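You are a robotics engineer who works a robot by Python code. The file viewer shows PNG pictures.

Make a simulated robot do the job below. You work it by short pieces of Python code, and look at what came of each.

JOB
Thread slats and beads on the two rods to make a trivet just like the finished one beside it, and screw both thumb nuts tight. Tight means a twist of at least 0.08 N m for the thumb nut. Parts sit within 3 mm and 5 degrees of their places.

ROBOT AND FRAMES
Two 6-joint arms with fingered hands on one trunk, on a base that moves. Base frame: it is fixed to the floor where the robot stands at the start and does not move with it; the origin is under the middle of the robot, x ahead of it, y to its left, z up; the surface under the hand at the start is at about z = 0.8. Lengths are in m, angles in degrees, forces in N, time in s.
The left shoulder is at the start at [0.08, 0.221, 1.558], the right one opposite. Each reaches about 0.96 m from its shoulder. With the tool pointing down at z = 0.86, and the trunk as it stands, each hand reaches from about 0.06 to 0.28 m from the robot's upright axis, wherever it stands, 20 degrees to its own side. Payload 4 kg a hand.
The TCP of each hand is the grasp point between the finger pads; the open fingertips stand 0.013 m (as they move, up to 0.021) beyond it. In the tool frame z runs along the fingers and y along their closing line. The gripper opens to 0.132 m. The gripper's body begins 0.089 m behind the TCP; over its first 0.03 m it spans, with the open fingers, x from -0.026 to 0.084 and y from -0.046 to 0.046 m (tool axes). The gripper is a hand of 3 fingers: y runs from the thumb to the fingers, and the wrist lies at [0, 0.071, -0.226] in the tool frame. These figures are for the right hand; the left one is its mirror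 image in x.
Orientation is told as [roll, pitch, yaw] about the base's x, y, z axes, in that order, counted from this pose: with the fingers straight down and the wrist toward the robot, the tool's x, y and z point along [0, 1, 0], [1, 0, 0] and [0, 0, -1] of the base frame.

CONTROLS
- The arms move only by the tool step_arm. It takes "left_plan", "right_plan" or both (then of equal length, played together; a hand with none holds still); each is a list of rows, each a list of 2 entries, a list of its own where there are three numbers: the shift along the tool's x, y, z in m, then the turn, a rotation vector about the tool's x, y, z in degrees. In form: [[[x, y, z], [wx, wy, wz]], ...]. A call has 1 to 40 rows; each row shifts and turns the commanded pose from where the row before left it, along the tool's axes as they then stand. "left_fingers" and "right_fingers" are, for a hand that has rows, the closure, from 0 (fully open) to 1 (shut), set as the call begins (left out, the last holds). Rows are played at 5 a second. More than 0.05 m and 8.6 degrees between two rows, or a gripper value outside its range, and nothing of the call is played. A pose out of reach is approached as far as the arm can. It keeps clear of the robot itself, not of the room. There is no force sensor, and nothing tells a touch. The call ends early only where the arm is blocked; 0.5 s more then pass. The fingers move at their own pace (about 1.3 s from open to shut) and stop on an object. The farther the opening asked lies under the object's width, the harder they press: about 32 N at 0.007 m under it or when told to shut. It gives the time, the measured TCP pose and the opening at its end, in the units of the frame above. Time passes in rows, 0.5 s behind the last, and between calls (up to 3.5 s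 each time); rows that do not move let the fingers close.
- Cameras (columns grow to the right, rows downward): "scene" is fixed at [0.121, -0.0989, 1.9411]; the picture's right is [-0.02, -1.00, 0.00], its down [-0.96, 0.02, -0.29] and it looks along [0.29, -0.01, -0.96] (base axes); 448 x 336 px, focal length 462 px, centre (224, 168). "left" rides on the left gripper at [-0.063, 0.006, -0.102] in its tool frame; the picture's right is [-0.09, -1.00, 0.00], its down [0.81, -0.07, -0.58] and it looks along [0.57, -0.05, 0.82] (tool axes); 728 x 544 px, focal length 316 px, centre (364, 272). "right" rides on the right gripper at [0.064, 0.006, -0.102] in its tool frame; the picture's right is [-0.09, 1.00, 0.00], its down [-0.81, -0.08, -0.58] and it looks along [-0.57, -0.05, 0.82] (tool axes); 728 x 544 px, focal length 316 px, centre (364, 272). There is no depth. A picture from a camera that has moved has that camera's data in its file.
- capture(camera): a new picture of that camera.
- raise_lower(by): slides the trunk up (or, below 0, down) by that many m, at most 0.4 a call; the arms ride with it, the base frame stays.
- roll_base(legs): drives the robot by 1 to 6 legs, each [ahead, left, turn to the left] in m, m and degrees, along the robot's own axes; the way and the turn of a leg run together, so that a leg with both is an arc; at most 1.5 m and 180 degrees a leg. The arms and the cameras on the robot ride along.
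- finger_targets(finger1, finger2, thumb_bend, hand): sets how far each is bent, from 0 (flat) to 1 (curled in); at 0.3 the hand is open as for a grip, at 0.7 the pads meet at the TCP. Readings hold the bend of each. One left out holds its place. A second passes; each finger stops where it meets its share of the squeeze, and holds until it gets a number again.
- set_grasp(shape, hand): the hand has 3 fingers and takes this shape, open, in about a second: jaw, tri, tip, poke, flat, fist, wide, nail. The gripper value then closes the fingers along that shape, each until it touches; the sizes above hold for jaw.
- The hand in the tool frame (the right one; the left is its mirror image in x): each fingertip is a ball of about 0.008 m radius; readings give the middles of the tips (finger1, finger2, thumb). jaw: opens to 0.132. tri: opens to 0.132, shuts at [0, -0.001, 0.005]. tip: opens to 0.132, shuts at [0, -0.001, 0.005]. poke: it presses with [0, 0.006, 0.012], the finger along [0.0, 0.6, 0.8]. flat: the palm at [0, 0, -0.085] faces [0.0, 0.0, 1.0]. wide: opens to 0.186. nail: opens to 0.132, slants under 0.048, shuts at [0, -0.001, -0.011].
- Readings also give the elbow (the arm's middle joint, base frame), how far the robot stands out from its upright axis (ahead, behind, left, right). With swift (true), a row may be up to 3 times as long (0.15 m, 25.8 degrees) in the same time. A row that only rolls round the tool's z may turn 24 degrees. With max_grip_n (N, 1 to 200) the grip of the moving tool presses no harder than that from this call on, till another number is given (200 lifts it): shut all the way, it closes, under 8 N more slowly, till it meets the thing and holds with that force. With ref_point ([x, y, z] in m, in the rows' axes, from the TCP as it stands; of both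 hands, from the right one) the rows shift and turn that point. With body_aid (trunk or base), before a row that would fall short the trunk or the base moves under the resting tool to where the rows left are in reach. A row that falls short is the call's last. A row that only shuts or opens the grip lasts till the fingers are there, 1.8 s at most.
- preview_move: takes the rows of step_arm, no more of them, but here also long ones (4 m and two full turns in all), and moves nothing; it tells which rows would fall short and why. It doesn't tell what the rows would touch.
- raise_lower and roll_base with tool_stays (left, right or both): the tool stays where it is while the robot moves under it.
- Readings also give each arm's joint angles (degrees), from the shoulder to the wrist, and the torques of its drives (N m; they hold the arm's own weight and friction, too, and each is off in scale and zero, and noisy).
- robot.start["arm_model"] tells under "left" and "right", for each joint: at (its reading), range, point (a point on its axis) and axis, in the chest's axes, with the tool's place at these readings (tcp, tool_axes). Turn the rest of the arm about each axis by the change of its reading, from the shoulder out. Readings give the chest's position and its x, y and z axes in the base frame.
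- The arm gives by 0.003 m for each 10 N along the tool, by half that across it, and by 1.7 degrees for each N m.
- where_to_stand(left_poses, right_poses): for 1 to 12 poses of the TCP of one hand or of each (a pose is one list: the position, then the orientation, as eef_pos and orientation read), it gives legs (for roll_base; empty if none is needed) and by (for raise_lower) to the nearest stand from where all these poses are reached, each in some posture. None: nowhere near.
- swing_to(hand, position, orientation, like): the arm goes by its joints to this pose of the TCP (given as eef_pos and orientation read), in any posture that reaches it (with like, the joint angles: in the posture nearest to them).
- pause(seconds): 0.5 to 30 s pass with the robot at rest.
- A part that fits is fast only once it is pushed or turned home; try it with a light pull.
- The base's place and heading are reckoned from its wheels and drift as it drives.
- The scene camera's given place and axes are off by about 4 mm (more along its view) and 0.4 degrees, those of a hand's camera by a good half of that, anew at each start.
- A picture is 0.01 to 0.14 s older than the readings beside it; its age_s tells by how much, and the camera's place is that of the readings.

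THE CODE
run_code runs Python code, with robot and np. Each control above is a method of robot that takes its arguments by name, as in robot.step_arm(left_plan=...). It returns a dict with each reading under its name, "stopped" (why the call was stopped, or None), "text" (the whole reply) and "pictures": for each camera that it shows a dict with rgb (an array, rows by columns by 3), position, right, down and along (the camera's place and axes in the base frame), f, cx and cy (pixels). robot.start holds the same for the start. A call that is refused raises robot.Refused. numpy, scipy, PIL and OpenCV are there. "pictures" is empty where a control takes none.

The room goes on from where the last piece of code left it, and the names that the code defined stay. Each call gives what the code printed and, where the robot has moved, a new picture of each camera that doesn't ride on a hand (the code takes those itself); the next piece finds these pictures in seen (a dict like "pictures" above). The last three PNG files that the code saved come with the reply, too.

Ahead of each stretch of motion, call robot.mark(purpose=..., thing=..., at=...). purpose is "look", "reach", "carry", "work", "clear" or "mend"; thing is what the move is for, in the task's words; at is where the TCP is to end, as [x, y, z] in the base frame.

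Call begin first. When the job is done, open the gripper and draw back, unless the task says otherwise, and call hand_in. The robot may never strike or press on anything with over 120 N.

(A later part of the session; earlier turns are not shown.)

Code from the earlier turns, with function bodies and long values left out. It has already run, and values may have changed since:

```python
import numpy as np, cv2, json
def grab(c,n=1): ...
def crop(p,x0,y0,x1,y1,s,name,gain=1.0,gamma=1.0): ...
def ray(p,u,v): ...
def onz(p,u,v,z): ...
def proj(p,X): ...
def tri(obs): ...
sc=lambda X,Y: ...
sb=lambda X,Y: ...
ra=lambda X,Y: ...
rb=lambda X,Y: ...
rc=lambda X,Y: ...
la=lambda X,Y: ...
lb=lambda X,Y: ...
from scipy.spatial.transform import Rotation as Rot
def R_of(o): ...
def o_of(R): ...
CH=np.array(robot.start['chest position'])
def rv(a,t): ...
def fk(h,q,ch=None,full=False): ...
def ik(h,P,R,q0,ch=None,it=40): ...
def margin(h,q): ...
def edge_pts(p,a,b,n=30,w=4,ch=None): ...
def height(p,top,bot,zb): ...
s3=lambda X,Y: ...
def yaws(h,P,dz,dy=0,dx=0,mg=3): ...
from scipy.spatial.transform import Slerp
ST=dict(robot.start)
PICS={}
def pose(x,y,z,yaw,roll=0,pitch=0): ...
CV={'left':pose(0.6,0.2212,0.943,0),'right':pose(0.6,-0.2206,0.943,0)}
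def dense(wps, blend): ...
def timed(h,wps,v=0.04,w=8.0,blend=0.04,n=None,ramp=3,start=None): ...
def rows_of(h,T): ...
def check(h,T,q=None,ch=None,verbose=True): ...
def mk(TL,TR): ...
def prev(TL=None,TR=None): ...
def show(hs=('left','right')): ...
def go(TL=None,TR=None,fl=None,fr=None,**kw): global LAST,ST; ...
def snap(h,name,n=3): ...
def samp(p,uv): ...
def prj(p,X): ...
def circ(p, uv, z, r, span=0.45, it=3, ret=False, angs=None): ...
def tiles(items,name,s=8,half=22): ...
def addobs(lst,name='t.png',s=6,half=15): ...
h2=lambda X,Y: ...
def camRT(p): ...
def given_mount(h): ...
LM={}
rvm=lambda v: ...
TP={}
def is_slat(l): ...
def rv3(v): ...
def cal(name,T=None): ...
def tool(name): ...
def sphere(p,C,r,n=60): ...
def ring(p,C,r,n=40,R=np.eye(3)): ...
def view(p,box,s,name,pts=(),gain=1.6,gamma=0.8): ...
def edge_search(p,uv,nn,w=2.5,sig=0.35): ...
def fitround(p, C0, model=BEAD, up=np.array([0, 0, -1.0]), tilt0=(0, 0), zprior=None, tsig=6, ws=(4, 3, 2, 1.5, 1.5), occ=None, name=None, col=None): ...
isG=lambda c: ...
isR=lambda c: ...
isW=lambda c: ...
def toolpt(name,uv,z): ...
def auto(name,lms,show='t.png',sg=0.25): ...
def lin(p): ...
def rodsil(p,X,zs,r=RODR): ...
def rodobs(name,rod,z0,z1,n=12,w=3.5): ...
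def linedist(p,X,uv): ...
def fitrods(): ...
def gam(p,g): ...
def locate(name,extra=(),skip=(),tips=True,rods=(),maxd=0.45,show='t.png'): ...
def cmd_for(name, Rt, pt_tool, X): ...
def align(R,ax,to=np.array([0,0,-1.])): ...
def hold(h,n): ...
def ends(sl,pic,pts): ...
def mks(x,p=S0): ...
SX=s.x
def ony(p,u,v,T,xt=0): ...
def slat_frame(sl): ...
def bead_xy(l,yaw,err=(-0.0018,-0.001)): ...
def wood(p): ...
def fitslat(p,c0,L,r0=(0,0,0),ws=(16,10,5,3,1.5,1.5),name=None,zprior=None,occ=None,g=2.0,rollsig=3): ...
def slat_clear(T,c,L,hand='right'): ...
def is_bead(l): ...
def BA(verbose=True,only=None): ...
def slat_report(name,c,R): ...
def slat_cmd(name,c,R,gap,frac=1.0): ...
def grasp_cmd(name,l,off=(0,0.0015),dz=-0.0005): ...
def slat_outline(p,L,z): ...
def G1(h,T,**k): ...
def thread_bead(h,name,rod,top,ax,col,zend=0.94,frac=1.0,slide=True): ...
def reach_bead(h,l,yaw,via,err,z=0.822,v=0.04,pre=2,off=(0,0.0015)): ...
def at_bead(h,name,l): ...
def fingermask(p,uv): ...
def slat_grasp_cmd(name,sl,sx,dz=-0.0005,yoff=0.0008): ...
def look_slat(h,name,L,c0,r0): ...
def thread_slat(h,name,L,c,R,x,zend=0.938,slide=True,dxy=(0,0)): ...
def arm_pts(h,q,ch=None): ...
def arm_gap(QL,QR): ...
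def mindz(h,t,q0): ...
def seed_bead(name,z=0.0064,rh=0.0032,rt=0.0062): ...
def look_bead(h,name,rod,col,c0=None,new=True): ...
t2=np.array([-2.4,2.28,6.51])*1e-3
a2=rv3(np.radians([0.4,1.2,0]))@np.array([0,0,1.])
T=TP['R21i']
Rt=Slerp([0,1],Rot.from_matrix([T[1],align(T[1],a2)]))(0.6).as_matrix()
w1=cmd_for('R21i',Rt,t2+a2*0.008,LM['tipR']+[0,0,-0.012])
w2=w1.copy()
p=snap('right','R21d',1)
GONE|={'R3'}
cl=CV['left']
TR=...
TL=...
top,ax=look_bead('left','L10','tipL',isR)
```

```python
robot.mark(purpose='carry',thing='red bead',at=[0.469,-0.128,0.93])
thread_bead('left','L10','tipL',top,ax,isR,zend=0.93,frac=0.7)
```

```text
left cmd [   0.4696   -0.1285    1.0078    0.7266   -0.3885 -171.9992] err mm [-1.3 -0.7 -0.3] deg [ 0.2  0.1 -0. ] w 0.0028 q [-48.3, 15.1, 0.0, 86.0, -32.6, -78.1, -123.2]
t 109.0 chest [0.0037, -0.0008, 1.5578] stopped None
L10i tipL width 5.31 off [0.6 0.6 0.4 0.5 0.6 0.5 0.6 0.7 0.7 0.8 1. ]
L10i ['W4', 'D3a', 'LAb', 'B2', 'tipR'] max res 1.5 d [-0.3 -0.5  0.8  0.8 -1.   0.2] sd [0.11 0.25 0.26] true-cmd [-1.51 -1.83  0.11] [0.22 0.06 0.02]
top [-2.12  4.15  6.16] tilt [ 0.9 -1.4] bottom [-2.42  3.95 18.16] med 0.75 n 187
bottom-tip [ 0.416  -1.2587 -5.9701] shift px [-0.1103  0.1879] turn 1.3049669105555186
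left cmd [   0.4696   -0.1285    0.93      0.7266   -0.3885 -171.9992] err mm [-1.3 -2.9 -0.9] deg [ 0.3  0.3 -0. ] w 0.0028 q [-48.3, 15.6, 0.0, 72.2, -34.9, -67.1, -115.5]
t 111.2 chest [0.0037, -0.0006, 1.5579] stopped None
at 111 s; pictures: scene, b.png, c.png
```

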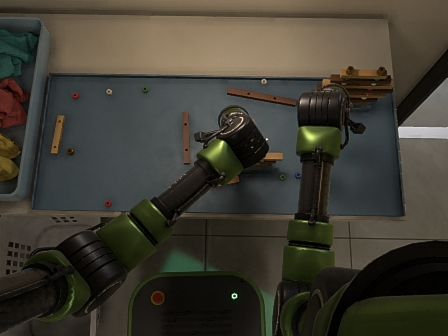

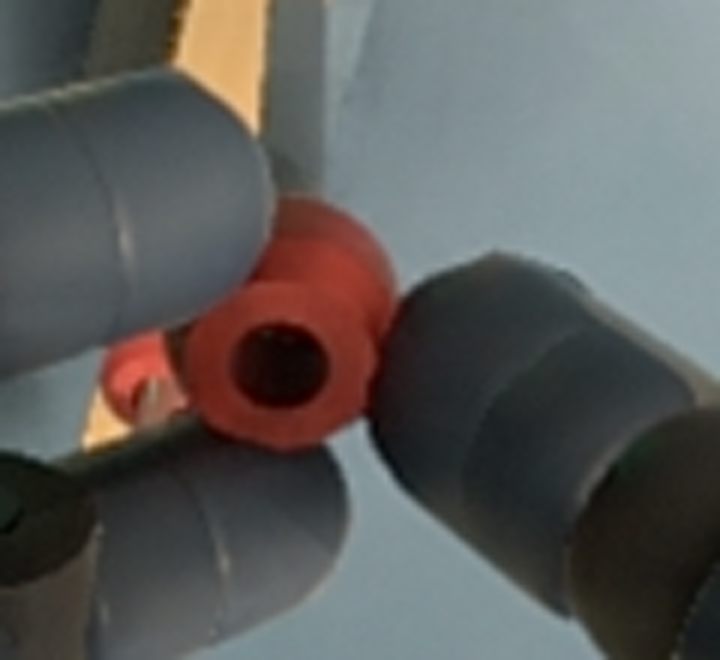

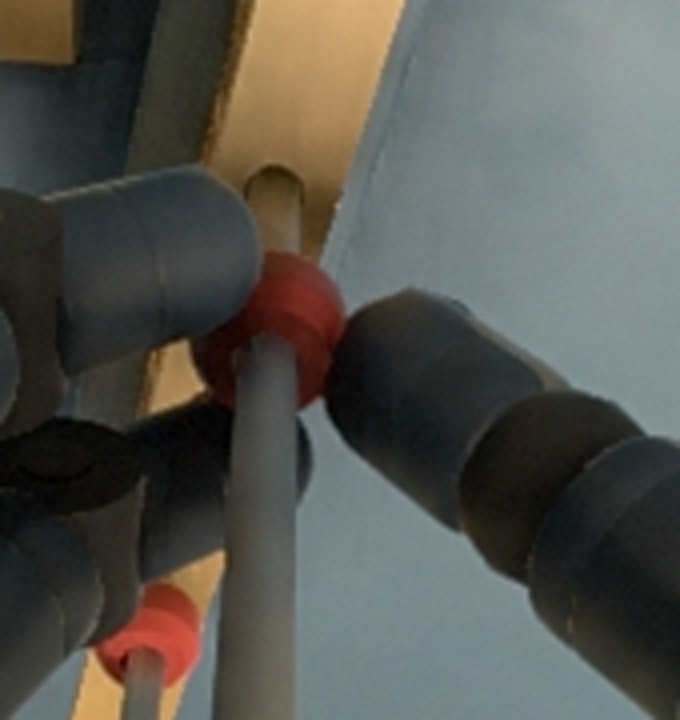

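```python
def trunk(by,**k):
    global ST
    r=robot.raise_lower(by=by,**k);ST={**ST,**r}
    for h in CV:
        if k.get('tool_stays') not in (h,'both'): CV[h][2]+=by
    show()
    if r['stopped']: print(r['text']); raise RuntimeError('stopped')
m,u=slat_frame('D3');yw=180+np.degrees(np.arctan2(-u[0],u[1]));g=m+0.028*u-R_of([0,0,yw])@[0,0.0005,0];print(g,yw)
gx,gy=g[0]+0.0015,g[1]+0.0003
X=LM['R2']-R_of([0,0,-125])@[0,0.0015,0];lx,ly=X[0]+0.0015,X[1]+0.001
TL=np.r_[hold('left',2),timed('left',[pose(0.463,-0.08,0.935,-172),pose(0.43,0.08,0.93,-150),pose(lx,ly,0.885,-125)],v=0.04,blend=[0.02,0.06])]
TR=np.r_[hold('right',4),timed('right',[pose(0.60,-0.23,0.94,158),pose(gx,gy,0.885,yw)],v=0.03,blend=0.05)]
print(arm_gap(check('left',TL),check('right',TR)));prev(TL,TR)
robot.mark(purpose='reach',thing='longest dark slat',at=[gx,gy,0.822])
go(TL,TR,fl=0.74)
trunk(-0.045)
p=snap('right','R22');view(p,(0,0,728,544),1,'a.png');T=locate('R22',extra=('D3a','D3b'),show=None);print([T[1].T@(LM[l]-T[0]) for l in ('D3a','D3b')])
d=at_bead('left','L11','R2');view(PICS['L11'],(0,0,728,544),1,'b.png')
```

```text
[ 0.6536 -0.1824  0.8176] 167.48983393899087
left 14 rows; min margin 39.4 at 12 [-21. -15.   0. 100. -40. -76. -98.] end [-20. -16.   0. 100. -40. -76. -97.]
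right 14 rows; min margin 21.5 at 11 [  -5.   20.    0.   61.  -19.  -44. -150.] end [  -6.   24.    0.   51.  -19.  -39. -150.]
[0.135 0.135 0.144 0.162 0.183 0.203 0.221 0.238 0.256 0.274 0.292 0.309 0.323 0.329]
left 14 rows; min margin 39.4 at 12 [-21. -15.   0. 100. -40. -76. -98.] end [-20. -16.   0. 100. -40. -76. -97.]
right 14 rows; min margin 21.5 at 11 [  -5.   20.    0.   61.  -19.  -44. -150.] end [  -6.   24.    0.   51.  -19.  -39. -150.]
every row is in reach
left fingertips at the last pose, as now bent (base frame): [[0.352, 0.181, 0.879], [0.376, 0.172, 0.879], [0.375, 0.192, 0.88]]
right fingertips at the last pose, as now bent (base frame): [[0.627, -0.189, 0.88], [0.632, -0.166, 0.88], [0.679, -0.189, 0.881]]
left cmd [   0.3708    0.1852    0.885     0.        0.     -125.    ] err mm [-1.3 -1.3 -1.2] deg [-0.1 -0.   0. ] w 0.0332 q [-20.8, -16.7, 0.0, 100.0, -39.9, -75.7, -96.6]
right cmd [  0.6551  -0.1821   0.885    0.       0.     167.4898] err mm [-1.9 -0.4  0.4] deg [-0.3  0.2  0.1] w 0.0334 q [-6.1, 23.2, 0.0, 53.6, -18.8, -39.9, -151.0]
t 115.6 chest [0.0032, 0.0004, 1.5589] stopped None
left cmd [   0.3708    0.1852    0.84      0.        0.     -125.    ] err mm [-1.3 -0.3 -0.4] deg [-0.1 -0.1 -0. ] w 0.0332 q [-20.7, -16.7, 0.0, 100.3, -39.9, -75.8, -96.8]
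right cmd [  0.6551  -0.1821   0.84     0.       0.     167.4898] err mm [ 0.3 -0.2  1.6] deg [-0.2  0.1  0.1] w 0.0334 q [-6.1, 23.0, 0.0, 54.0, -18.7, -40.1, -151.1]
t 116.6 chest [0.0034, -0.0, 1.5131] stopped None
R22 ['W4', 'D3a', 'D3b', 'D1b'] max res 0.8 d [-0.6 -0.4 -0.1  0.4  0.5 -1.1] sd [0.07 0.05 0.14] true-cmd [-1.72 -0.46  1.71] [-0.14  0.16  0.03]
[array([-0.0073,  0.0003,  0.0241]), array([0.0627, 0.0003, 0.0243])]
L11 ['R2'] max res 0.1 d [ 0.  -0.6  0.1 -0.1 -0.   0. ] sd [0.22 0.15 0.46] true-cmd [-0.84 -0.87 -0.12] [-0.1  -0.03  0.03]
bead in tool [-0.51  1.94 23.06] TCP z 0.8399 hole 6.35
at 117 s; pictures: scene, a.png, b.png
```

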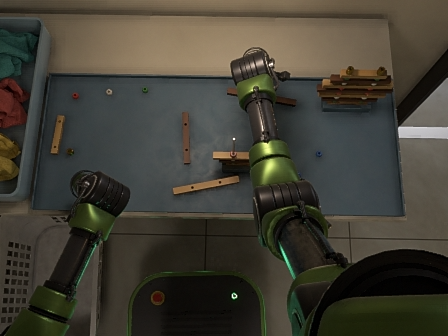

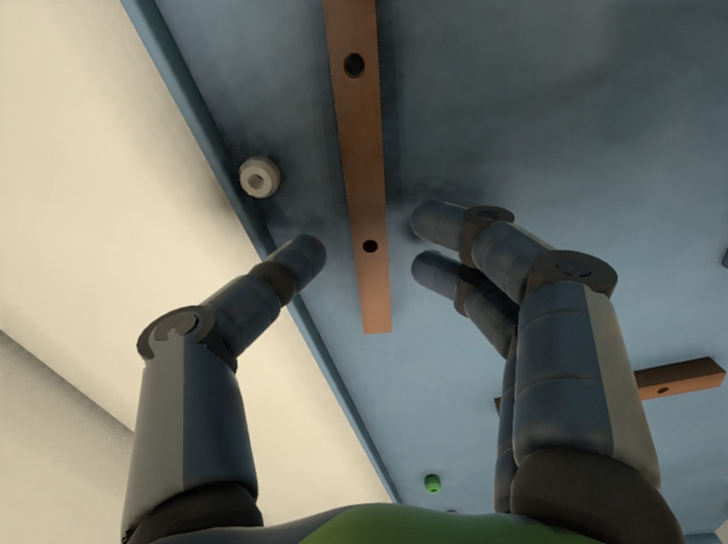

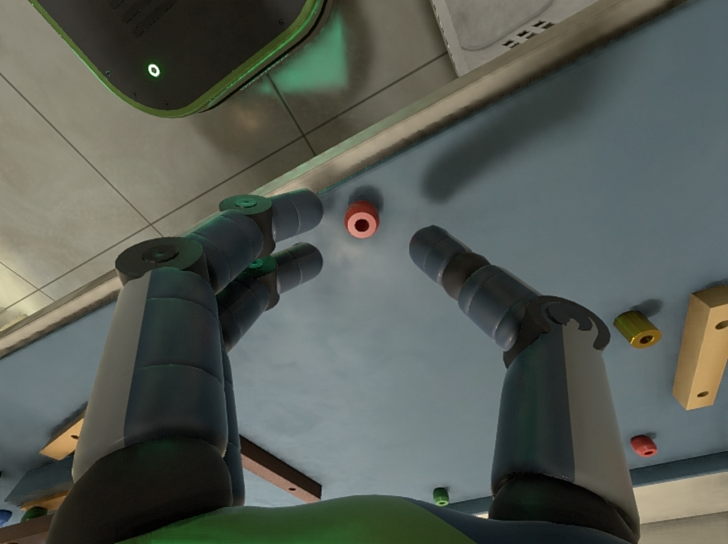

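```python
cr=slat_grasp_cmd('R22','D3',0.028,dz=-0.0002);w=cr.copy();w[2]+=0.003
TR=np.r_[timed('right',[w],v=0.006,ramp=2),[cr]]
T=TP['L11'];e=T[0]-PICS['L11']['cmd'][:3];X=LM['R2']-R_of([0,0,-94])@[0.0003,0.0015,0]-e
TL=np.r_[timed('left',[pose(X[0],X[1],0.833,-94),pose(X[0],X[1],0.825,-94)],v=0.006,ramp=1.5,blend=0.004),[pose(X[0],X[1],0.8222,-94)]]
check('left',TL);check('right',TR)
robot.mark(purpose='reach',thing='longest dark slat',at=cr[:3].tolist())
go(TL,TR)
d=at_bead('left','L12','R2');view(PICS['L12'],(0,0,728,544),1,'b.png')
go(None,hold('right',3),fr=1.0,max_grip_n=11);print(ST['right_bend'])
p=snap('right','R23');sc_,sR,sx=fitslat(tool('R23'),[0.028,0.001,0.0055],0.182,name='a.png')
```

```text
left 7 rows; min margin 20.7 at 4 [-20. -10.   0.  92. -38. -94. -72.] end [-20. -10.   0.  91. -38. -94. -72.]
right 6 rows; min margin 21.8 at 0 [  -6.   25.    0.   51.  -19.  -38. -150.] end [  -6.   26.    0.   44.  -21.  -34. -148.]
left cmd [  0.3691   0.1854   0.8222   0.       0.     -94.    ] err mm [-1.4 -0.6  0.8] deg [ 0.1 -0.1  0.1] w 0.0335 q [-20.8, -10.7, 0.0, 92.1, -38.2, -93.8, -71.4]
right cmd [  0.6556  -0.182    0.8203   0.       0.     167.4898] err mm [-1.  -1.   2.5] deg [-0.2  0.1 -0.1] w 0.034 q [-6.1, 24.9, 0.0, 47.5, -20.8, -35.6, -148.5]
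t 118.5 chest [0.0021, 0.0005, 1.5126] stopped None
L12 ['R2'] max res 0.0 d [ 0. -0.  0. -0. -0.  0.] sd [0.27 0.08 0.43] true-cmd [-1.36 -0.24  0.46] [ 0.05 -0.07  0.1 ]
bead in tool [0.85 2.1  5.84] TCP z 0.8227 hole 6.44
right cmd [  0.6556  -0.182    0.8203   0.       0.     167.4898] err mm [ 0.5 -1.2  3.1] deg [-0.2  0.  -0.1] w 0.0085 q [-6.1, 24.9, 0.0, 47.6, -20.8, -35.6, -148.5]
t 119.8 chest [0.0023, 0.0005, 1.5126] stopped None
[0.67, 0.67, 0.66]
centre [27.86 -1.03  5.79] rot [ 0.49 -0.33  1.81] holes [[62.84, 0.08, 6.0], [-7.12, -2.14, 5.59]] med 0.72 n [78 13 72]
at 120 s; pictures: scene, b.png, a.png
```

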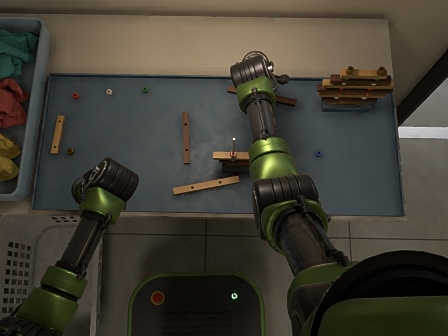

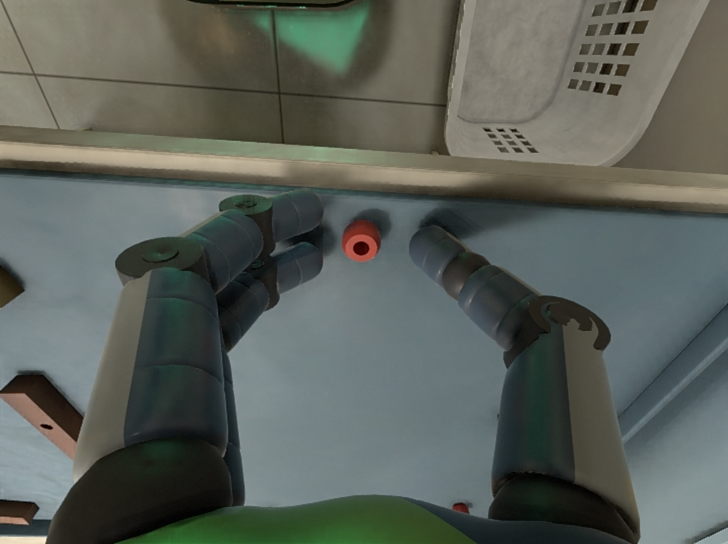

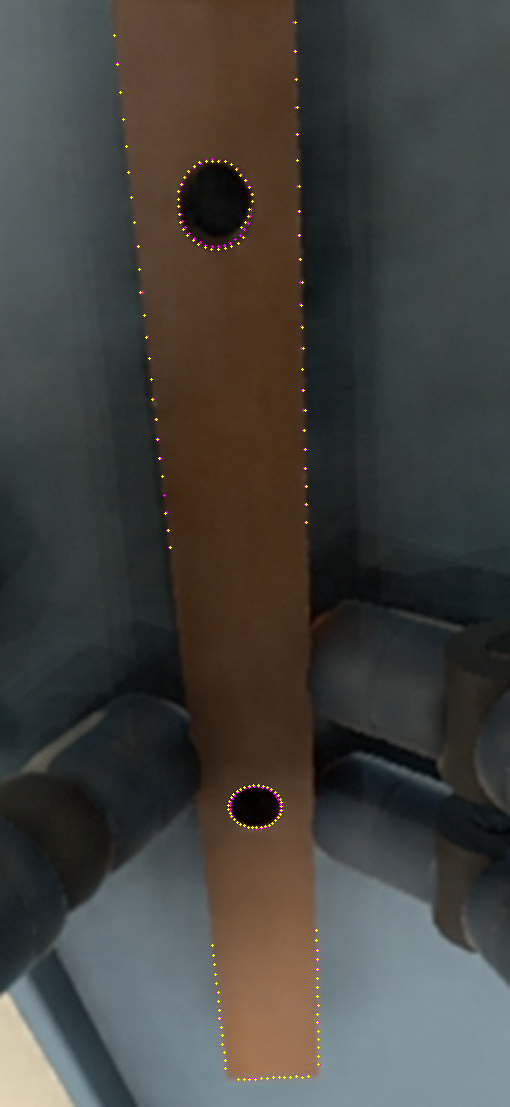

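```python
GONE|={'D3'}
c=CV['right']
TR=timed('right',[pose(c[0],c[1]+0.002,0.87,c[5]),pose(0.60,-0.155,1.055,172),pose(0.463,-0.134,1.048,178.8,0.4,-1.2),pose(0.463,-0.134,1.022,178.8,0.4,-1.2)],v=0.035,blend=[0.025,0.06,0.015])
prev(None,TR);print(slat_clear(TR,[0.028,0,0.005],0.182).T.round(3))
robot.mark(purpose='carry',thing='longest dark slat',at=[0.463,-0.134,1.022])
go(None,TR);print(ST['right_bend'])
sc_,sR,sx,rep=look_slat('right','R24',0.182,sc_,sx[3:]);view(PICS['R24'],(0,0,728,544),1,'b.png',gain=1.3)
def tip_seen(name,rod):
    p=cal(name);uv=prj(p,LM[rod]);c_,r_,e_=circ(p,uv,LM[rod][2],0.0019,span=0.3);dd=(onz(p,*c_,LM[rod][2])-LM[rod])[:2];print('tip pred',uv,'seen',c_,round(r_,5),round(e_,2),dd*1e3);return dd,(0.0016<r_<0.0021 and e_<0.12)
dd,ok=tip_seen('R24','tipR')
```

```text
right 14 rows; min margin 6.3 at 10 [ -13.    2.    0.  118.  -11.  -82. -166.] end [ -16.   -5.    0.  120.  -11.  -78. -165.]
every row is in reach
right fingertips at the last pose, as now bent (base frame): [[0.448, -0.147, 1.017], [0.449, -0.123, 1.017], [0.479, -0.136, 1.017]]
[[0.187 0.187 0.184 0.175 0.165 0.156 0.146 0.13  0.106 0.078 0.051 0.033 0.017 0.007]
 [0.183 0.182 0.179 0.17  0.164 0.164 0.17  0.175 0.169 0.154 0.142 0.136 0.12  0.111]]
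right cmd [  0.463  -0.134   1.022   0.4    -1.2   178.8  ] err mm [-1.2  0.3  1.5] deg [ 0.1  0.1 -0.2] w 0.0121 q [-15.8, -5.5, 0.0, 121.2, -11.1, -78.5, -164.4]
t 123.2 chest [0.0023, -0.0006, 1.5138] stopped None
[0.67, 0.68, 0.66]
R24 ['W4', 'LAb'] max res 0.2 d [-0.6 -0.2 -0.3 -0.1  1.4 -0.3] sd [0.42 0.31 0.36] true-cmd [-1.69 -0.56  0.89] [ 0.08  0.14 -0.24]
centre [28.01 -0.61  5.05] rot [ 2.3  -1.35  1.25] holes [[62.99, 0.14, 5.89], [-6.97, -1.36, 4.21]] med 0.49 n [78 13 72]
tipR [-0.65 -0.07  8.56] tipL [-0.32 -0.05  9.85] normal [ 0.018  0.017 -1.   ]
tip pred [350.0169  66.5562] seen [350.0981  68.2439] 0.00234 0.12 [0.0395 0.4858]
at 123 s; pictures: scene, a.png, b.png
```

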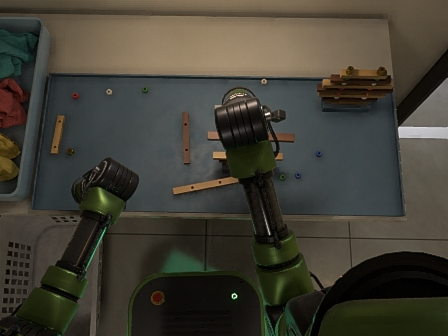

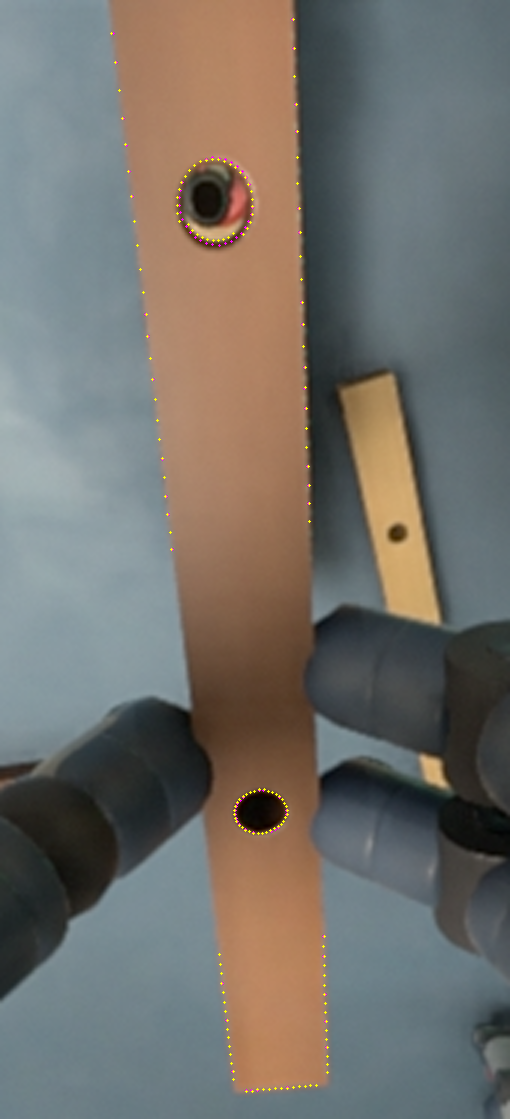

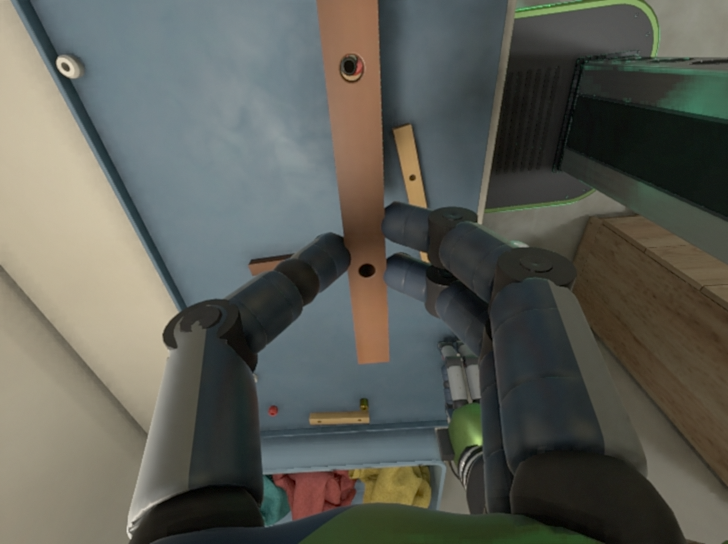

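```python
robot.mark(purpose='carry',thing='longest dark slat',at=[0.463,-0.134,0.932])
thread_slat('right','R24',0.182,sc_,sR,sx,zend=0.932,dxy=np.array([0.0002,0.0]))
```

```text
tipR [-0.65 -0.07  8.56] tipL [-0.32 -0.05  9.85] normal [ 0.018  0.017 -1.   ]
right 8 rows; min margin 7.3 at 2 [ -16.   -4.    0.  118.  -12.  -78. -165.] end [ -16.   -5.    0.  117.  -12.  -77. -164.]
right cmd [  0.4639  -0.1336   1.0053   1.4038  -2.1801 179.0422] err mm [-2.1 -1.6  0.9] deg [ 0.1 -0.1 -0.1] w 0.0115 q [-16.1, -5.3, 0.0, 118.5, -11.7, -77.1, -164.4]
t 125.1 chest [0.0024, -0.0007, 1.5138] stopped None
R24i ['W4', 'LAb'] max res 0.7 d [-0.4  0.5  0.6  0.7  0.4 -0.8] sd [0.31 0.31 0.3 ] true-cmd [-2.06 -0.99  1.72] [ 0.2  -0.05 -0.13]
centre [27.73 -1.78  4.71] rot [ 0.12 -0.18  1.  ] holes [[62.72, -1.17, 4.82], [-7.27, -2.4, 4.61]] med 0.62 n [78 13 72]
tipR [ 0.86 -0.4  -5.3 ] tipL [ 0.4  -0.35 -6.55] normal [-0.035 -0.017 -0.999]
CHECK
at 125 s; pictures: scene, a.png
```

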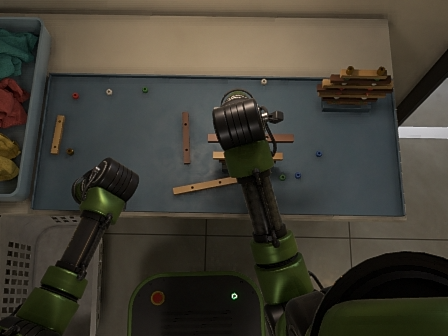

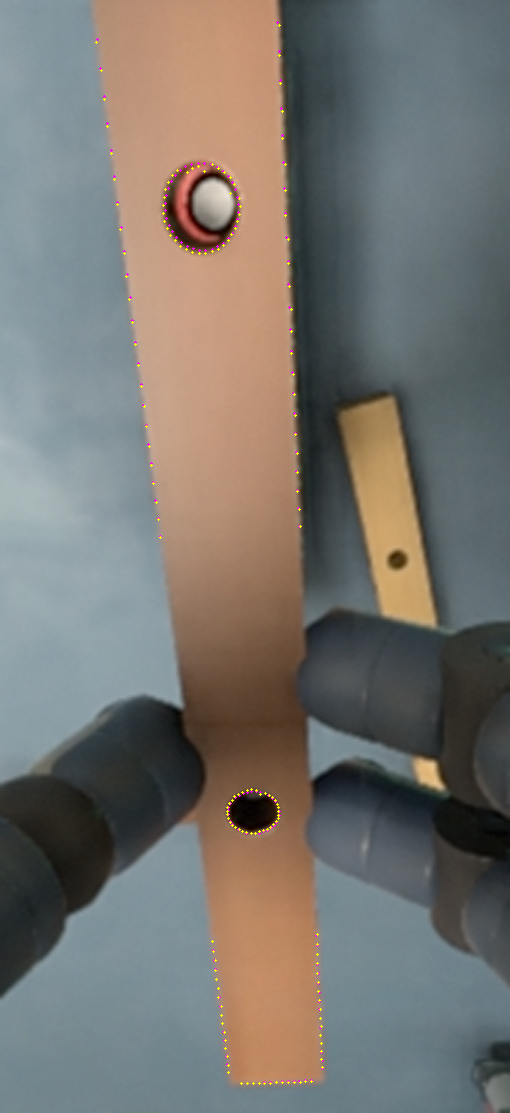

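```python
c2,R2,x2=fitslat(tool('R24i'),[0.0277,-0.0018,0.0047],0.182,r0=(0.5,-0.2,1))
w1=slat_cmd('R24i',c2,R2,-0.014);w1=(w1+np.r_[CV['right'][:2],w1[2],CV['right'][3:]]*0.3)/1.3;w2=w1.copy();w2[2]=0.932;print(w1)
go(None,timed('right',[w1,w2],v=0.014,w=1,blend=0.004))
p=snap('right','R24d',1);view(p,(0,0,728,544),1,'c.png',gain=1.3)
```

```text
centre [27.74 -1.79  4.7 ] rot [-0.01 -0.18  1.  ] holes [[62.74, -1.17, 4.81], [-7.25, -2.4, 4.59]] med 0.63 n [78 13 72]
[  0.463   -0.1336   0.9977   0.621   -0.5351 178.7881]
right cmd [  0.463   -0.1336   0.932    0.621   -0.5351 178.7881] err mm [-1.9 -2.   2.5] deg [0.1 0.2 0.1] w 0.0108 q [-16.1, -8.5, 0.0, 108.8, -12.7, -62.8, -161.1]
t 127.4 chest [0.0024, -0.0007, 1.5138] stopped None
at 127 s; pictures: scene, c.png
```

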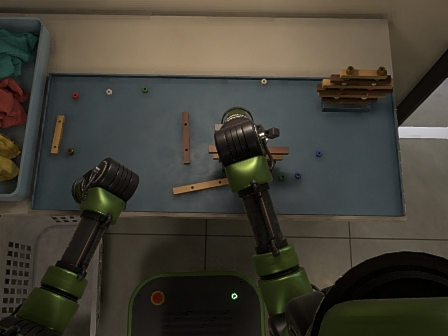

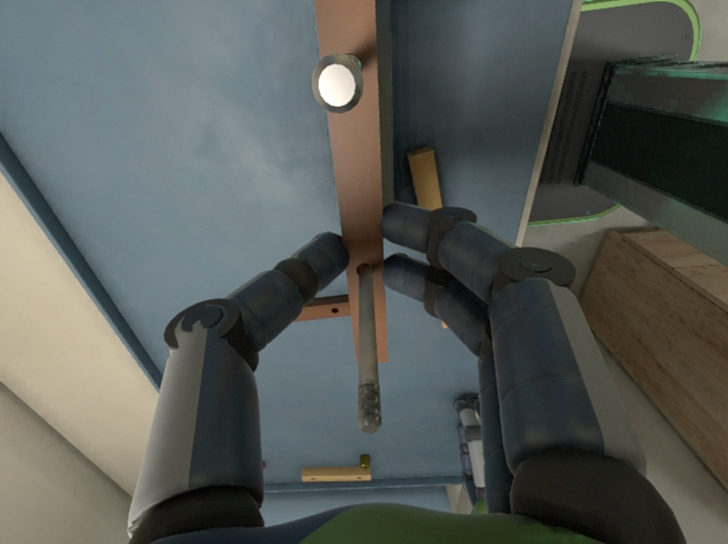

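```python
GONE|={'R2'};STACK=0.910
cr=CV['right'];cl=CV['left']
TR=np.r_[hold('right',2),timed('right',[pose(cr[0],cr[1],1.04,177),pose(0.49,-0.28,1.04,150),pose(0.505,-0.385,0.97,135)],v=0.035,blend=[0.02,0.06])]
TL=np.r_[hold('left',6),timed('left',[pose(cl[0]+0.003,cl[1],0.87,-100),pose(0.45,-0.01,1.06,-160),pose(0.4645,-0.196,1.045,-172,0.6,-1.2),pose(0.4645,-0.196,1.021,-172,0.6,-1.2)],v=0.04,blend=[0.03,0.06,0.015])]
print(arm_gap(check('left',TL),check('right',TR)));prev(TL,TR)
robot.mark(purpose='carry',thing='red bead',at=[0.4645,-0.196,1.021])
go(TL,TR,fl=1.0,fr=0.74,max_grip_n=5);print(ST['left_bend'])
top,ax=look_bead('left','L13','tipR',isR)
```

```text
left 23 rows; min margin 17.8 at 11 [ -32.   -6.    0.  110.  -40.  -97. -102.] end [ -53.   25.    0.   81.  -33.  -85. -122.]
right 16 rows; min margin 9.5 at 5 [ -16.   -5.    0.  120.  -12.  -77. -163.] end [  17.    3.    0.  103.  -19.  -70. -151.]
[0.26  0.26  0.261 0.265 0.268 0.268 0.289 0.32  0.331 0.319 0.309 0.302 0.298 0.296 0.295 0.286 0.263 0.233 0.2   0.168 0.139 0.124 0.123]
left 23 rows; min margin 17.8 at 11 [ -32.   -6.    0.  110.  -40.  -97. -102.] end [ -53.   25.    0.   81.  -33.  -85. -122.]
right 16 rows; min margin 9.5 at 5 [ -16.   -5.    0.  120.  -12.  -77. -163.] end [  17.    3.    0.  103.  -19.  -70. -151.]
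every row is in reach
left fingertips at the last pose, as now bent (base frame): [[0.437, -0.189, 1.016], [0.44, -0.212, 1.016], [0.489, -0.193, 1.016]]
right fingertips at the last pose, as now bent (base frame): [[0.487, -0.386, 0.966], [0.504, -0.369, 0.966], [0.515, -0.398, 0.967]]
left cmd [   0.4645   -0.196     1.021     0.6      -1.2    -172.    ] err mm [-0.7 -1.5 -0.4] deg [0. 0. 0.] w 0.0042 q [-53.3, 24.4, 0.0, 82.1, -33.3, -85.7, -122.1]
right cmd [  0.505  -0.385   0.97    0.      0.    135.   ] err mm [-1.  -1.6  1.1] deg [ 0.2 -0.2  0. ] w 0.035 q [17.3, 1.7, 0.0, 104.4, -18.4, -70.4, -151.5]
t 134.0 chest [0.0037, -0.0016, 1.5134] stopped None
[0.7, 0.7, 0.68]
L13 tipR width 5.32 off [-0.2 -0.1 -0.4 -0.5  0.2]
L13 ['W4', 'G4', 'tipL'] max res 1.4 d [ 0.2 -0.1 -0.4 -0.2 -0.4  0.6] sd [0.11 0.09 0.36] true-cmd [-0.75 -1.48 -0.57] [ 0.03 -0.01  0.05]
top [0.21 0.57 6.51] tilt [-0.  -1.8] bottom [-0.15  0.58 18.5 ] med 0.64 n 182
bottom - tip [ 2.4696 -0.3876  6.1432] axis [-0.024   0.0174 -0.9996]
at 134 s; pictures: scene, a.png, d.png
```

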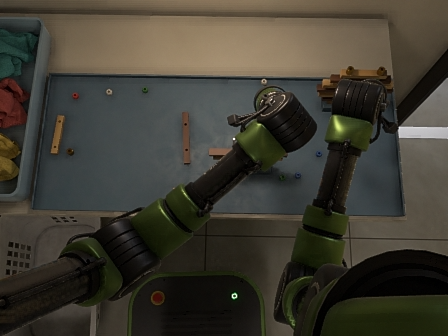

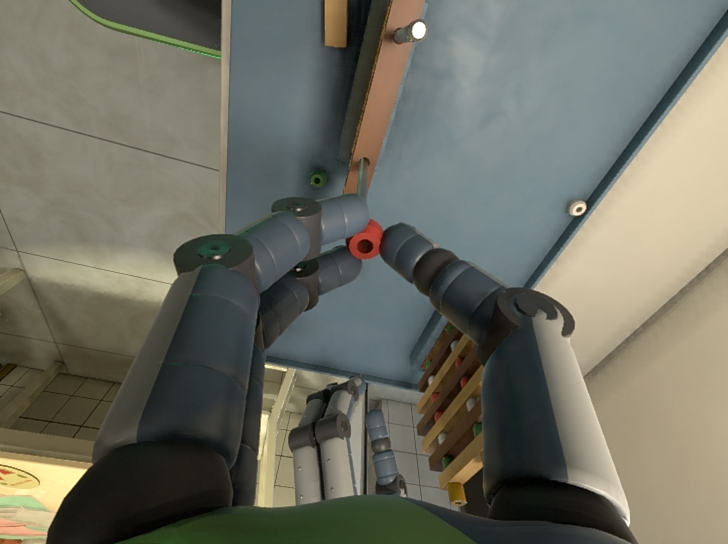

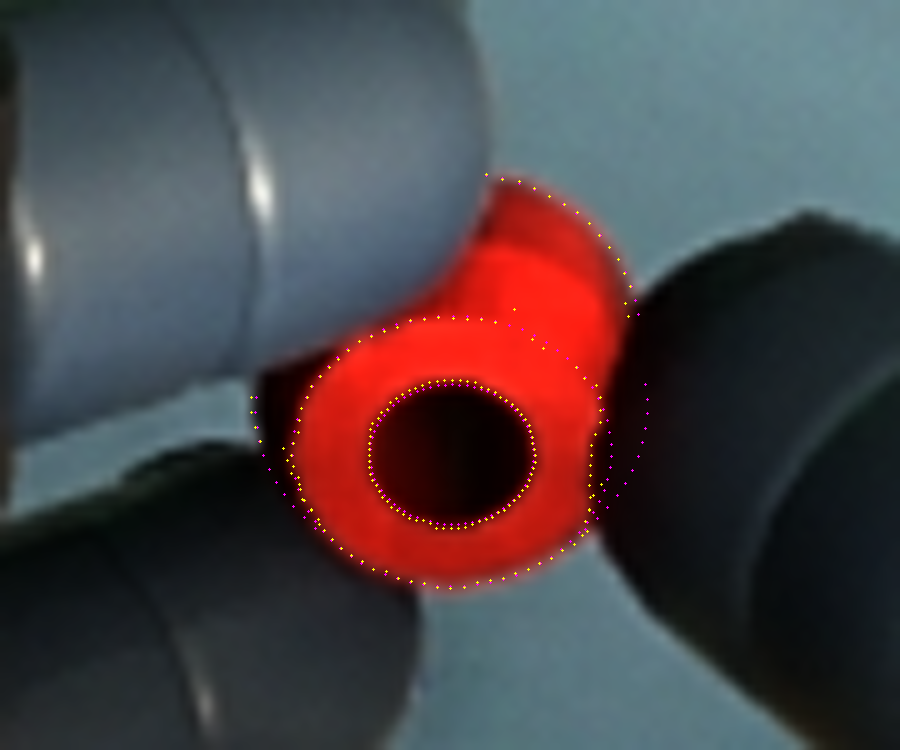

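```python
TYP={'left':np.array([-1.5,-1.55])*1e-3,'right':np.array([-1.9,-0.3])*1e-3}
_cmd_for=cmd_for
def cmd_for(name,Rt,pt_tool,X,mix=0.45):
    c=_cmd_for(name,Rt,pt_tool,X);p=PICS[name];e=(TP[name][0]-p['cmd'][:3])[:2]
    c[:2]-=mix*(TYP[p['hand']]-e);return c
robot.mark(purpose='carry',thing='red bead',at=[0.462,-0.196,0.933])
thread_bead('left','L13','tipR',top,ax,isR,zend=0.933,frac=0.4)
```

```text
left cmd [   0.4622   -0.1955    1.0084    1.0721   -0.7102 -172.0075] err mm [-1.1 -1.5  0.2] deg [-0.   0.1  0. ] w 0.0042 q [-53.6, 23.4, 0.0, 81.6, -33.6, -84.0, -120.8]
t 135.6 chest [0.0037, -0.0018, 1.5134] stopped None
L13i tipR width 5.2 off [0.3 0.3 0.4 0.4 0.  0.4]
L13i ['W4', 'G4', 'tipL'] max res 0.9 d [-0.3 -0.1  0.  -1.2 -1.   0.8] sd [0.09 0.07 0.27] true-cmd [-1.25 -1.77 -0.36] [-0.08  0.07  0.04]
top [0.11 0.59 6.33] tilt [-0.5 -1.9] bottom [-0.3   0.69 18.32] med 0.62 n 181
bottom-tip [-0.3168 -0.1576 -6.1136] shift px [-0.0156  0.0018] turn 0.5037873115215695
left cmd [   0.4622   -0.1955    0.933     1.0721   -0.7102 -172.0075] err mm [-0.4 -1.5 -1.4] deg [0.1 0.1 0. ] w 0.0059 q [-53.5, 22.9, 0.0, 69.7, -34.9, -73.8, -113.7]
t 137.6 chest [0.0037, -0.0018, 1.5134] stopped None
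at 138 s; pictures: scene, b.png, c.png
```

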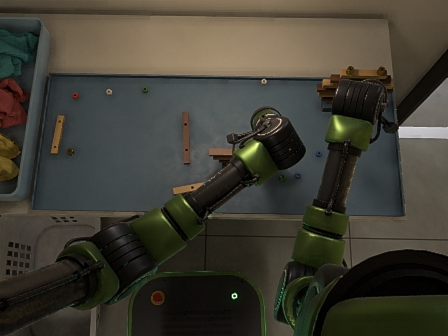

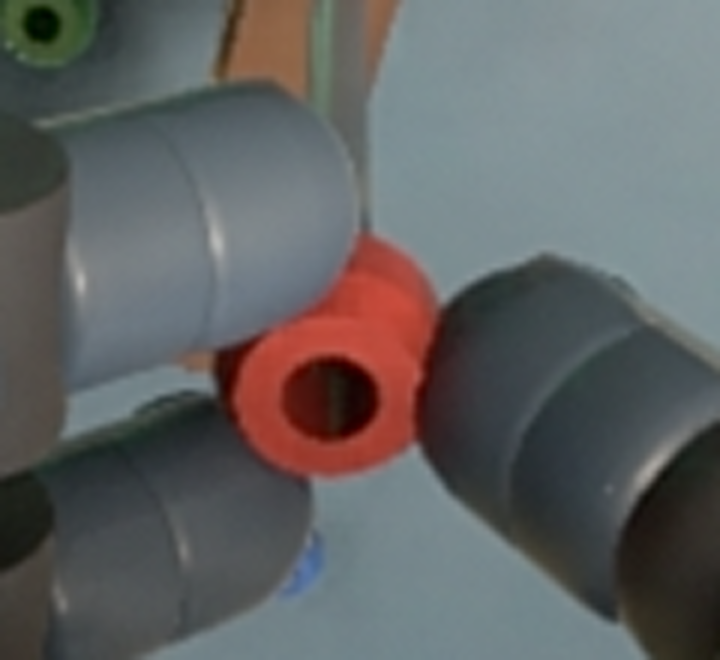

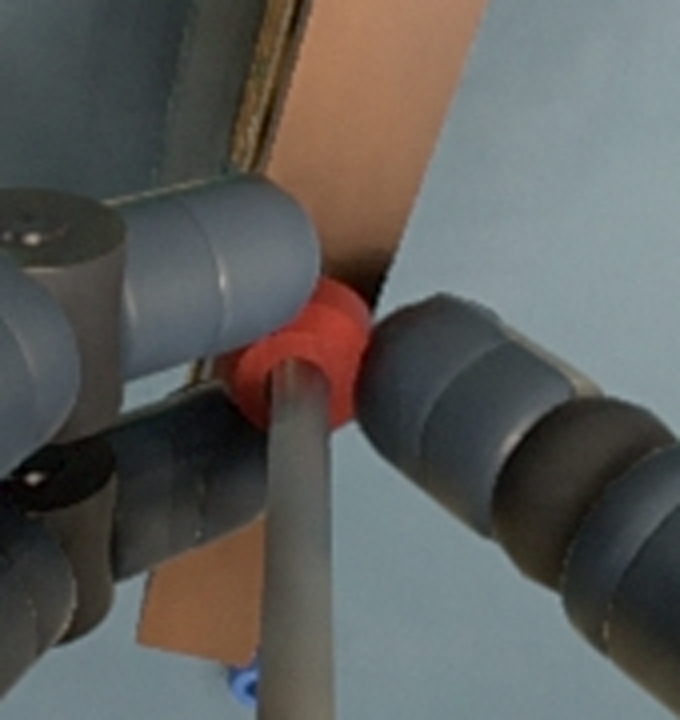

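```python
S1=mks(SX,grab('scene',4));view(S1,(0,10,120,220),6,'a.png',gain=1.6)
view(PICS['R5'],(270,420,460,520),7,'b.png',gain=1.3)
pL=cal('L0')
for z in (0.86,0.88,0.90,0.92):
    print(z,onz(pL,380/2,705/2,z),onz(pL,1055/2,762/2,z),'| scene',onz(S1,47,60,z),onz(S1,22,185,z))
print('tray left rim',onz(pL,440/2,585/2,0.8048),onz(pL,1060/2,640/2,0.8048))
for yw in (-120,-135,-150): print(yw,ik('left',np.array([0.6625,0.2835,0.822]),R_of([0,0,yw]),np.array([0,20,0,50,-25,-45,-120.]),CH+[0,0,-0.045]))
```

```text
0.86 [0.7372 0.3853 0.86  ] [0.4305 0.3982 0.86  ] | scene [0.7438 0.3484 0.86  ] [0.4086 0.3804 0.86  ]
0.88 [0.7231 0.3606 0.88  ] [0.4497 0.3721 0.88  ] | scene [0.7322 0.34   0.88  ] [0.4032 0.3714 0.88  ]
0.9 [0.709 0.336 0.9  ] [0.4689 0.3461 0.9   ] | scene [0.7206 0.3317 0.9   ] [0.3979 0.3625 0.9   ]
0.92 [0.6949 0.3113 0.92  ] [0.4882 0.32   0.92  ] | scene [0.709  0.3234 0.92  ] [0.3925 0.3536 0.92  ]
tray left rim [0.7279 0.3624 0.8048] [0.4144 0.3709 0.8048]
-120 [  0.1066  38.4058   0.      23.4249 -46.7407 -49.764  -92.6567]
-135 [   1.3225   32.0594    0.       35.1387  -40.148   -43.4911 -112.3505]
-150 [   2.9629   28.7759    0.       40.8258  -29.3864  -36.5192 -134.2957]
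at 138 s; pictures: a.png, b.png
```

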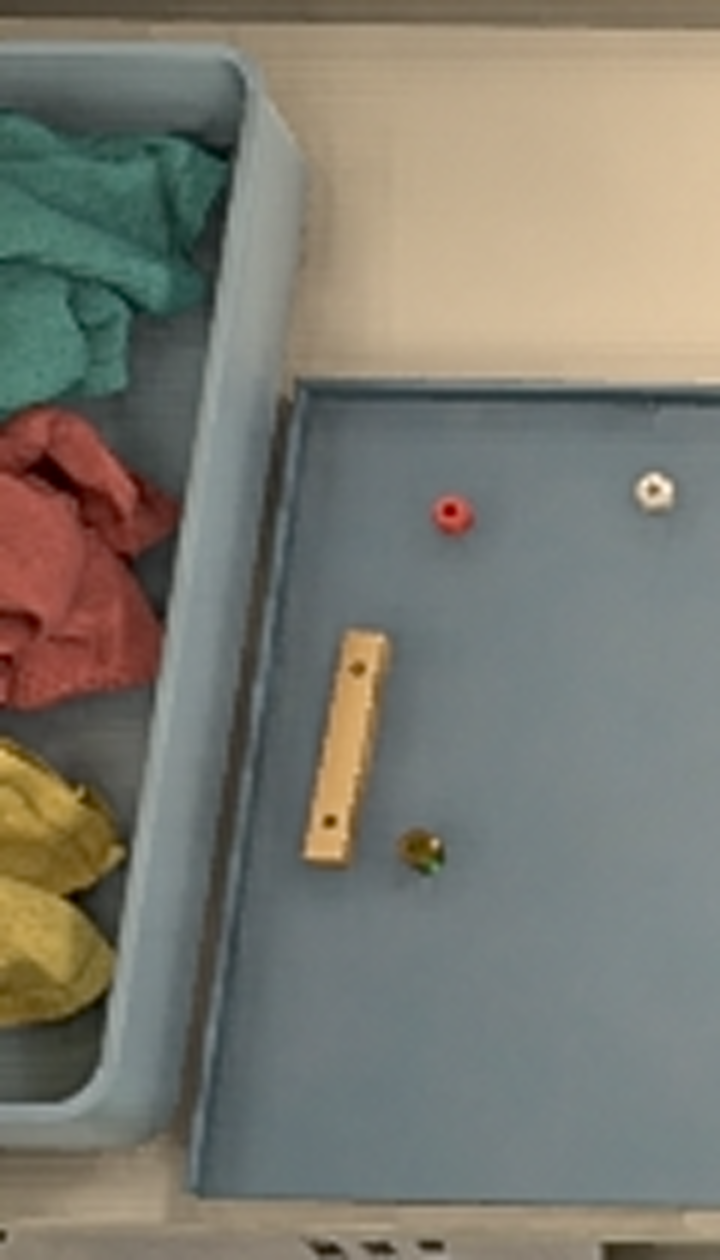

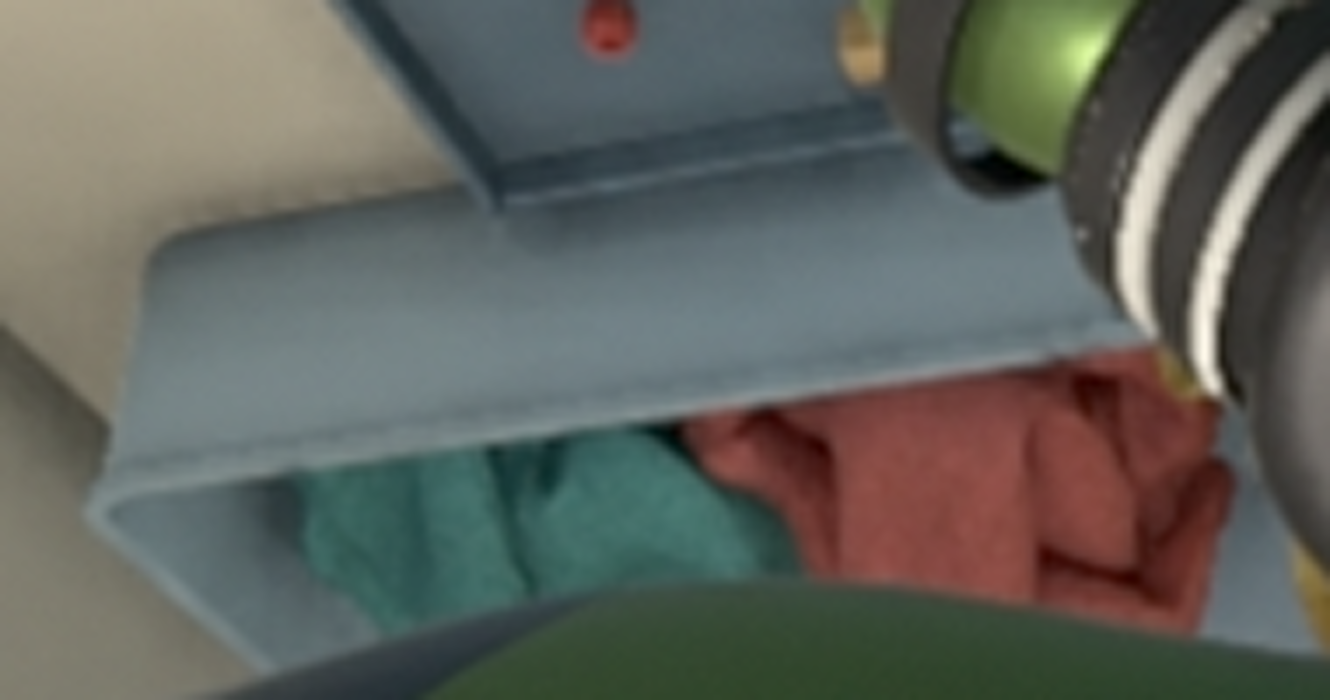

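```python
for z in (0.86,0.87,0.88): print(z,onz(S1,228/6,10+190/6,z),onz(S1,115/6,10+950/6,z),onz(pL,380/2,705/2,z),onz(pL,1055/2,762/2,z))
cl=CV['left']
TL=reach_bead('left','R1',-142,[pose(cl[0],cl[1],1.04,-172),pose(0.51,-0.04,1.04,-165)],(-0.0016,-0.0005),v=0.045)
prev(TL,None)
robot.mark(purpose='reach',thing='red bead',at=TL[-1,:3].tolist())
go(TL,None,fl=0.74)
d=at_bead('left','L14','R1');view(PICS['L14'],(0,0,728,544),1,'b.png')
if abs(d[0])<0.0013 and abs(d[1]-0.0015)<0.002 and d[2]<0.0068:
    GONE|={'R1'}
    cl=CV['left'];robot.mark(purpose='carry',thing='red bead',at=[0.467,-0.126,1.021])
    TL=np.r_[hold('left',6),timed('left',[pose(cl[0],cl[1],0.90,-142),pose(0.51,-0.02,1.055,-165),pose(0.467,-0.1262,1.045,-172,0.6,-1),pose(0.467,-0.1262,1.021,-172,0.6,-1)],v=0.045,blend=[0.05,0.06,0.015])]
    check('left',TL);go(TL,None,fl=1.0,max_grip_n=5);print(ST['left_bend'])
    top,ax=look_bead('left','L15','tipL',isR)
```

```text
0.86 [0.7988 0.3766 0.86  ] [0.4506 0.3913 0.86  ] [0.7372 0.3853 0.86  ] [0.4305 0.3982 0.86  ]
0.87 [0.7924 0.3722 0.87  ] [0.4475 0.3868 0.87  ] [0.7301 0.373  0.87  ] [0.4401 0.3851 0.87  ]
0.88 [0.7861 0.3678 0.88  ] [0.4444 0.3822 0.88  ] [0.7231 0.3606 0.88  ] [0.4497 0.3721 0.88  ]
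left 22 rows; min margin 26.6 at 6 [ -48.   20.    0.   91.  -33.  -88. -127.] end [   2.   32.    0.   35.  -37.  -39. -121.]
every row is in reach
left fingertips at the last pose, as now bent (base frame): [[0.65, 0.288, 0.817], [0.664, 0.269, 0.817], [0.674, 0.292, 0.818]]
left cmd [   0.6653    0.2849    0.822     0.        0.     -142.    ] err mm [-1.3 -0.4  0.9] deg [-0.  -0.3 -0. ] w 0.0349 q [2.3, 30.1, 0.0, 38.7, -35.4, -40.0, -122.5]
t 143.5 chest [0.0034, -0.0007, 1.5123] stopped None
L14 ['W1', 'R1'] max res 0.2 d [ 0.1 -0.1 -0.5  0.4  0.   0.2] sd [0.12 0.15 0.25] true-cmd [-0.98 -0.66  0.73] [-0.03 -0.24 -0.04]
bead in tool [-0.53  1.89  5.92] TCP z 0.8227 hole 6.45
left 22 rows; min margin 25.4 at 18 [ -42.   15.    0.  101.  -30.  -90. -134.] end [ -48.   17.    0.   94.  -31.  -86. -129.]
left cmd [   0.467    -0.1262    1.021     0.6      -1.     -172.    ] err mm [-3.  -1.7 -0.4] deg [-0.  -0.  -0.1] w 0.0032 q [-48.4, 16.2, 0.0, 94.4, -31.5, -86.5, -128.4]
t 148.7 chest [0.0037, -0.001, 1.5141] stopped None
[0.71, 0.63, 0.7]
L15 tipL width 5.39 off [0.2 0.2 0.2 0.1 0.  0.3 0.1 0.1 0.3 1.1]
L15 ['W4', 'LAb', 'B2', 'tipR'] max res 1.6 d [ 0.4 -0.5  0.8  0.7 -1.3  0.4] sd [0.12 0.26 0.28] true-cmd [-2.75 -2.08  0.31] [ 0.09 -0.1  -0.08]
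top [4.72 8.72 7.91] tilt [ 2.1 -1.4] bottom [ 4.42  8.28 19.89] med 0.72 n 156
bottom - tip [-6.9022 -6.6396  5.8239] axis [ 0.0192  0.0188 -0.9996]
at 149 s; pictures: scene, b.png, a.png, d.png
```

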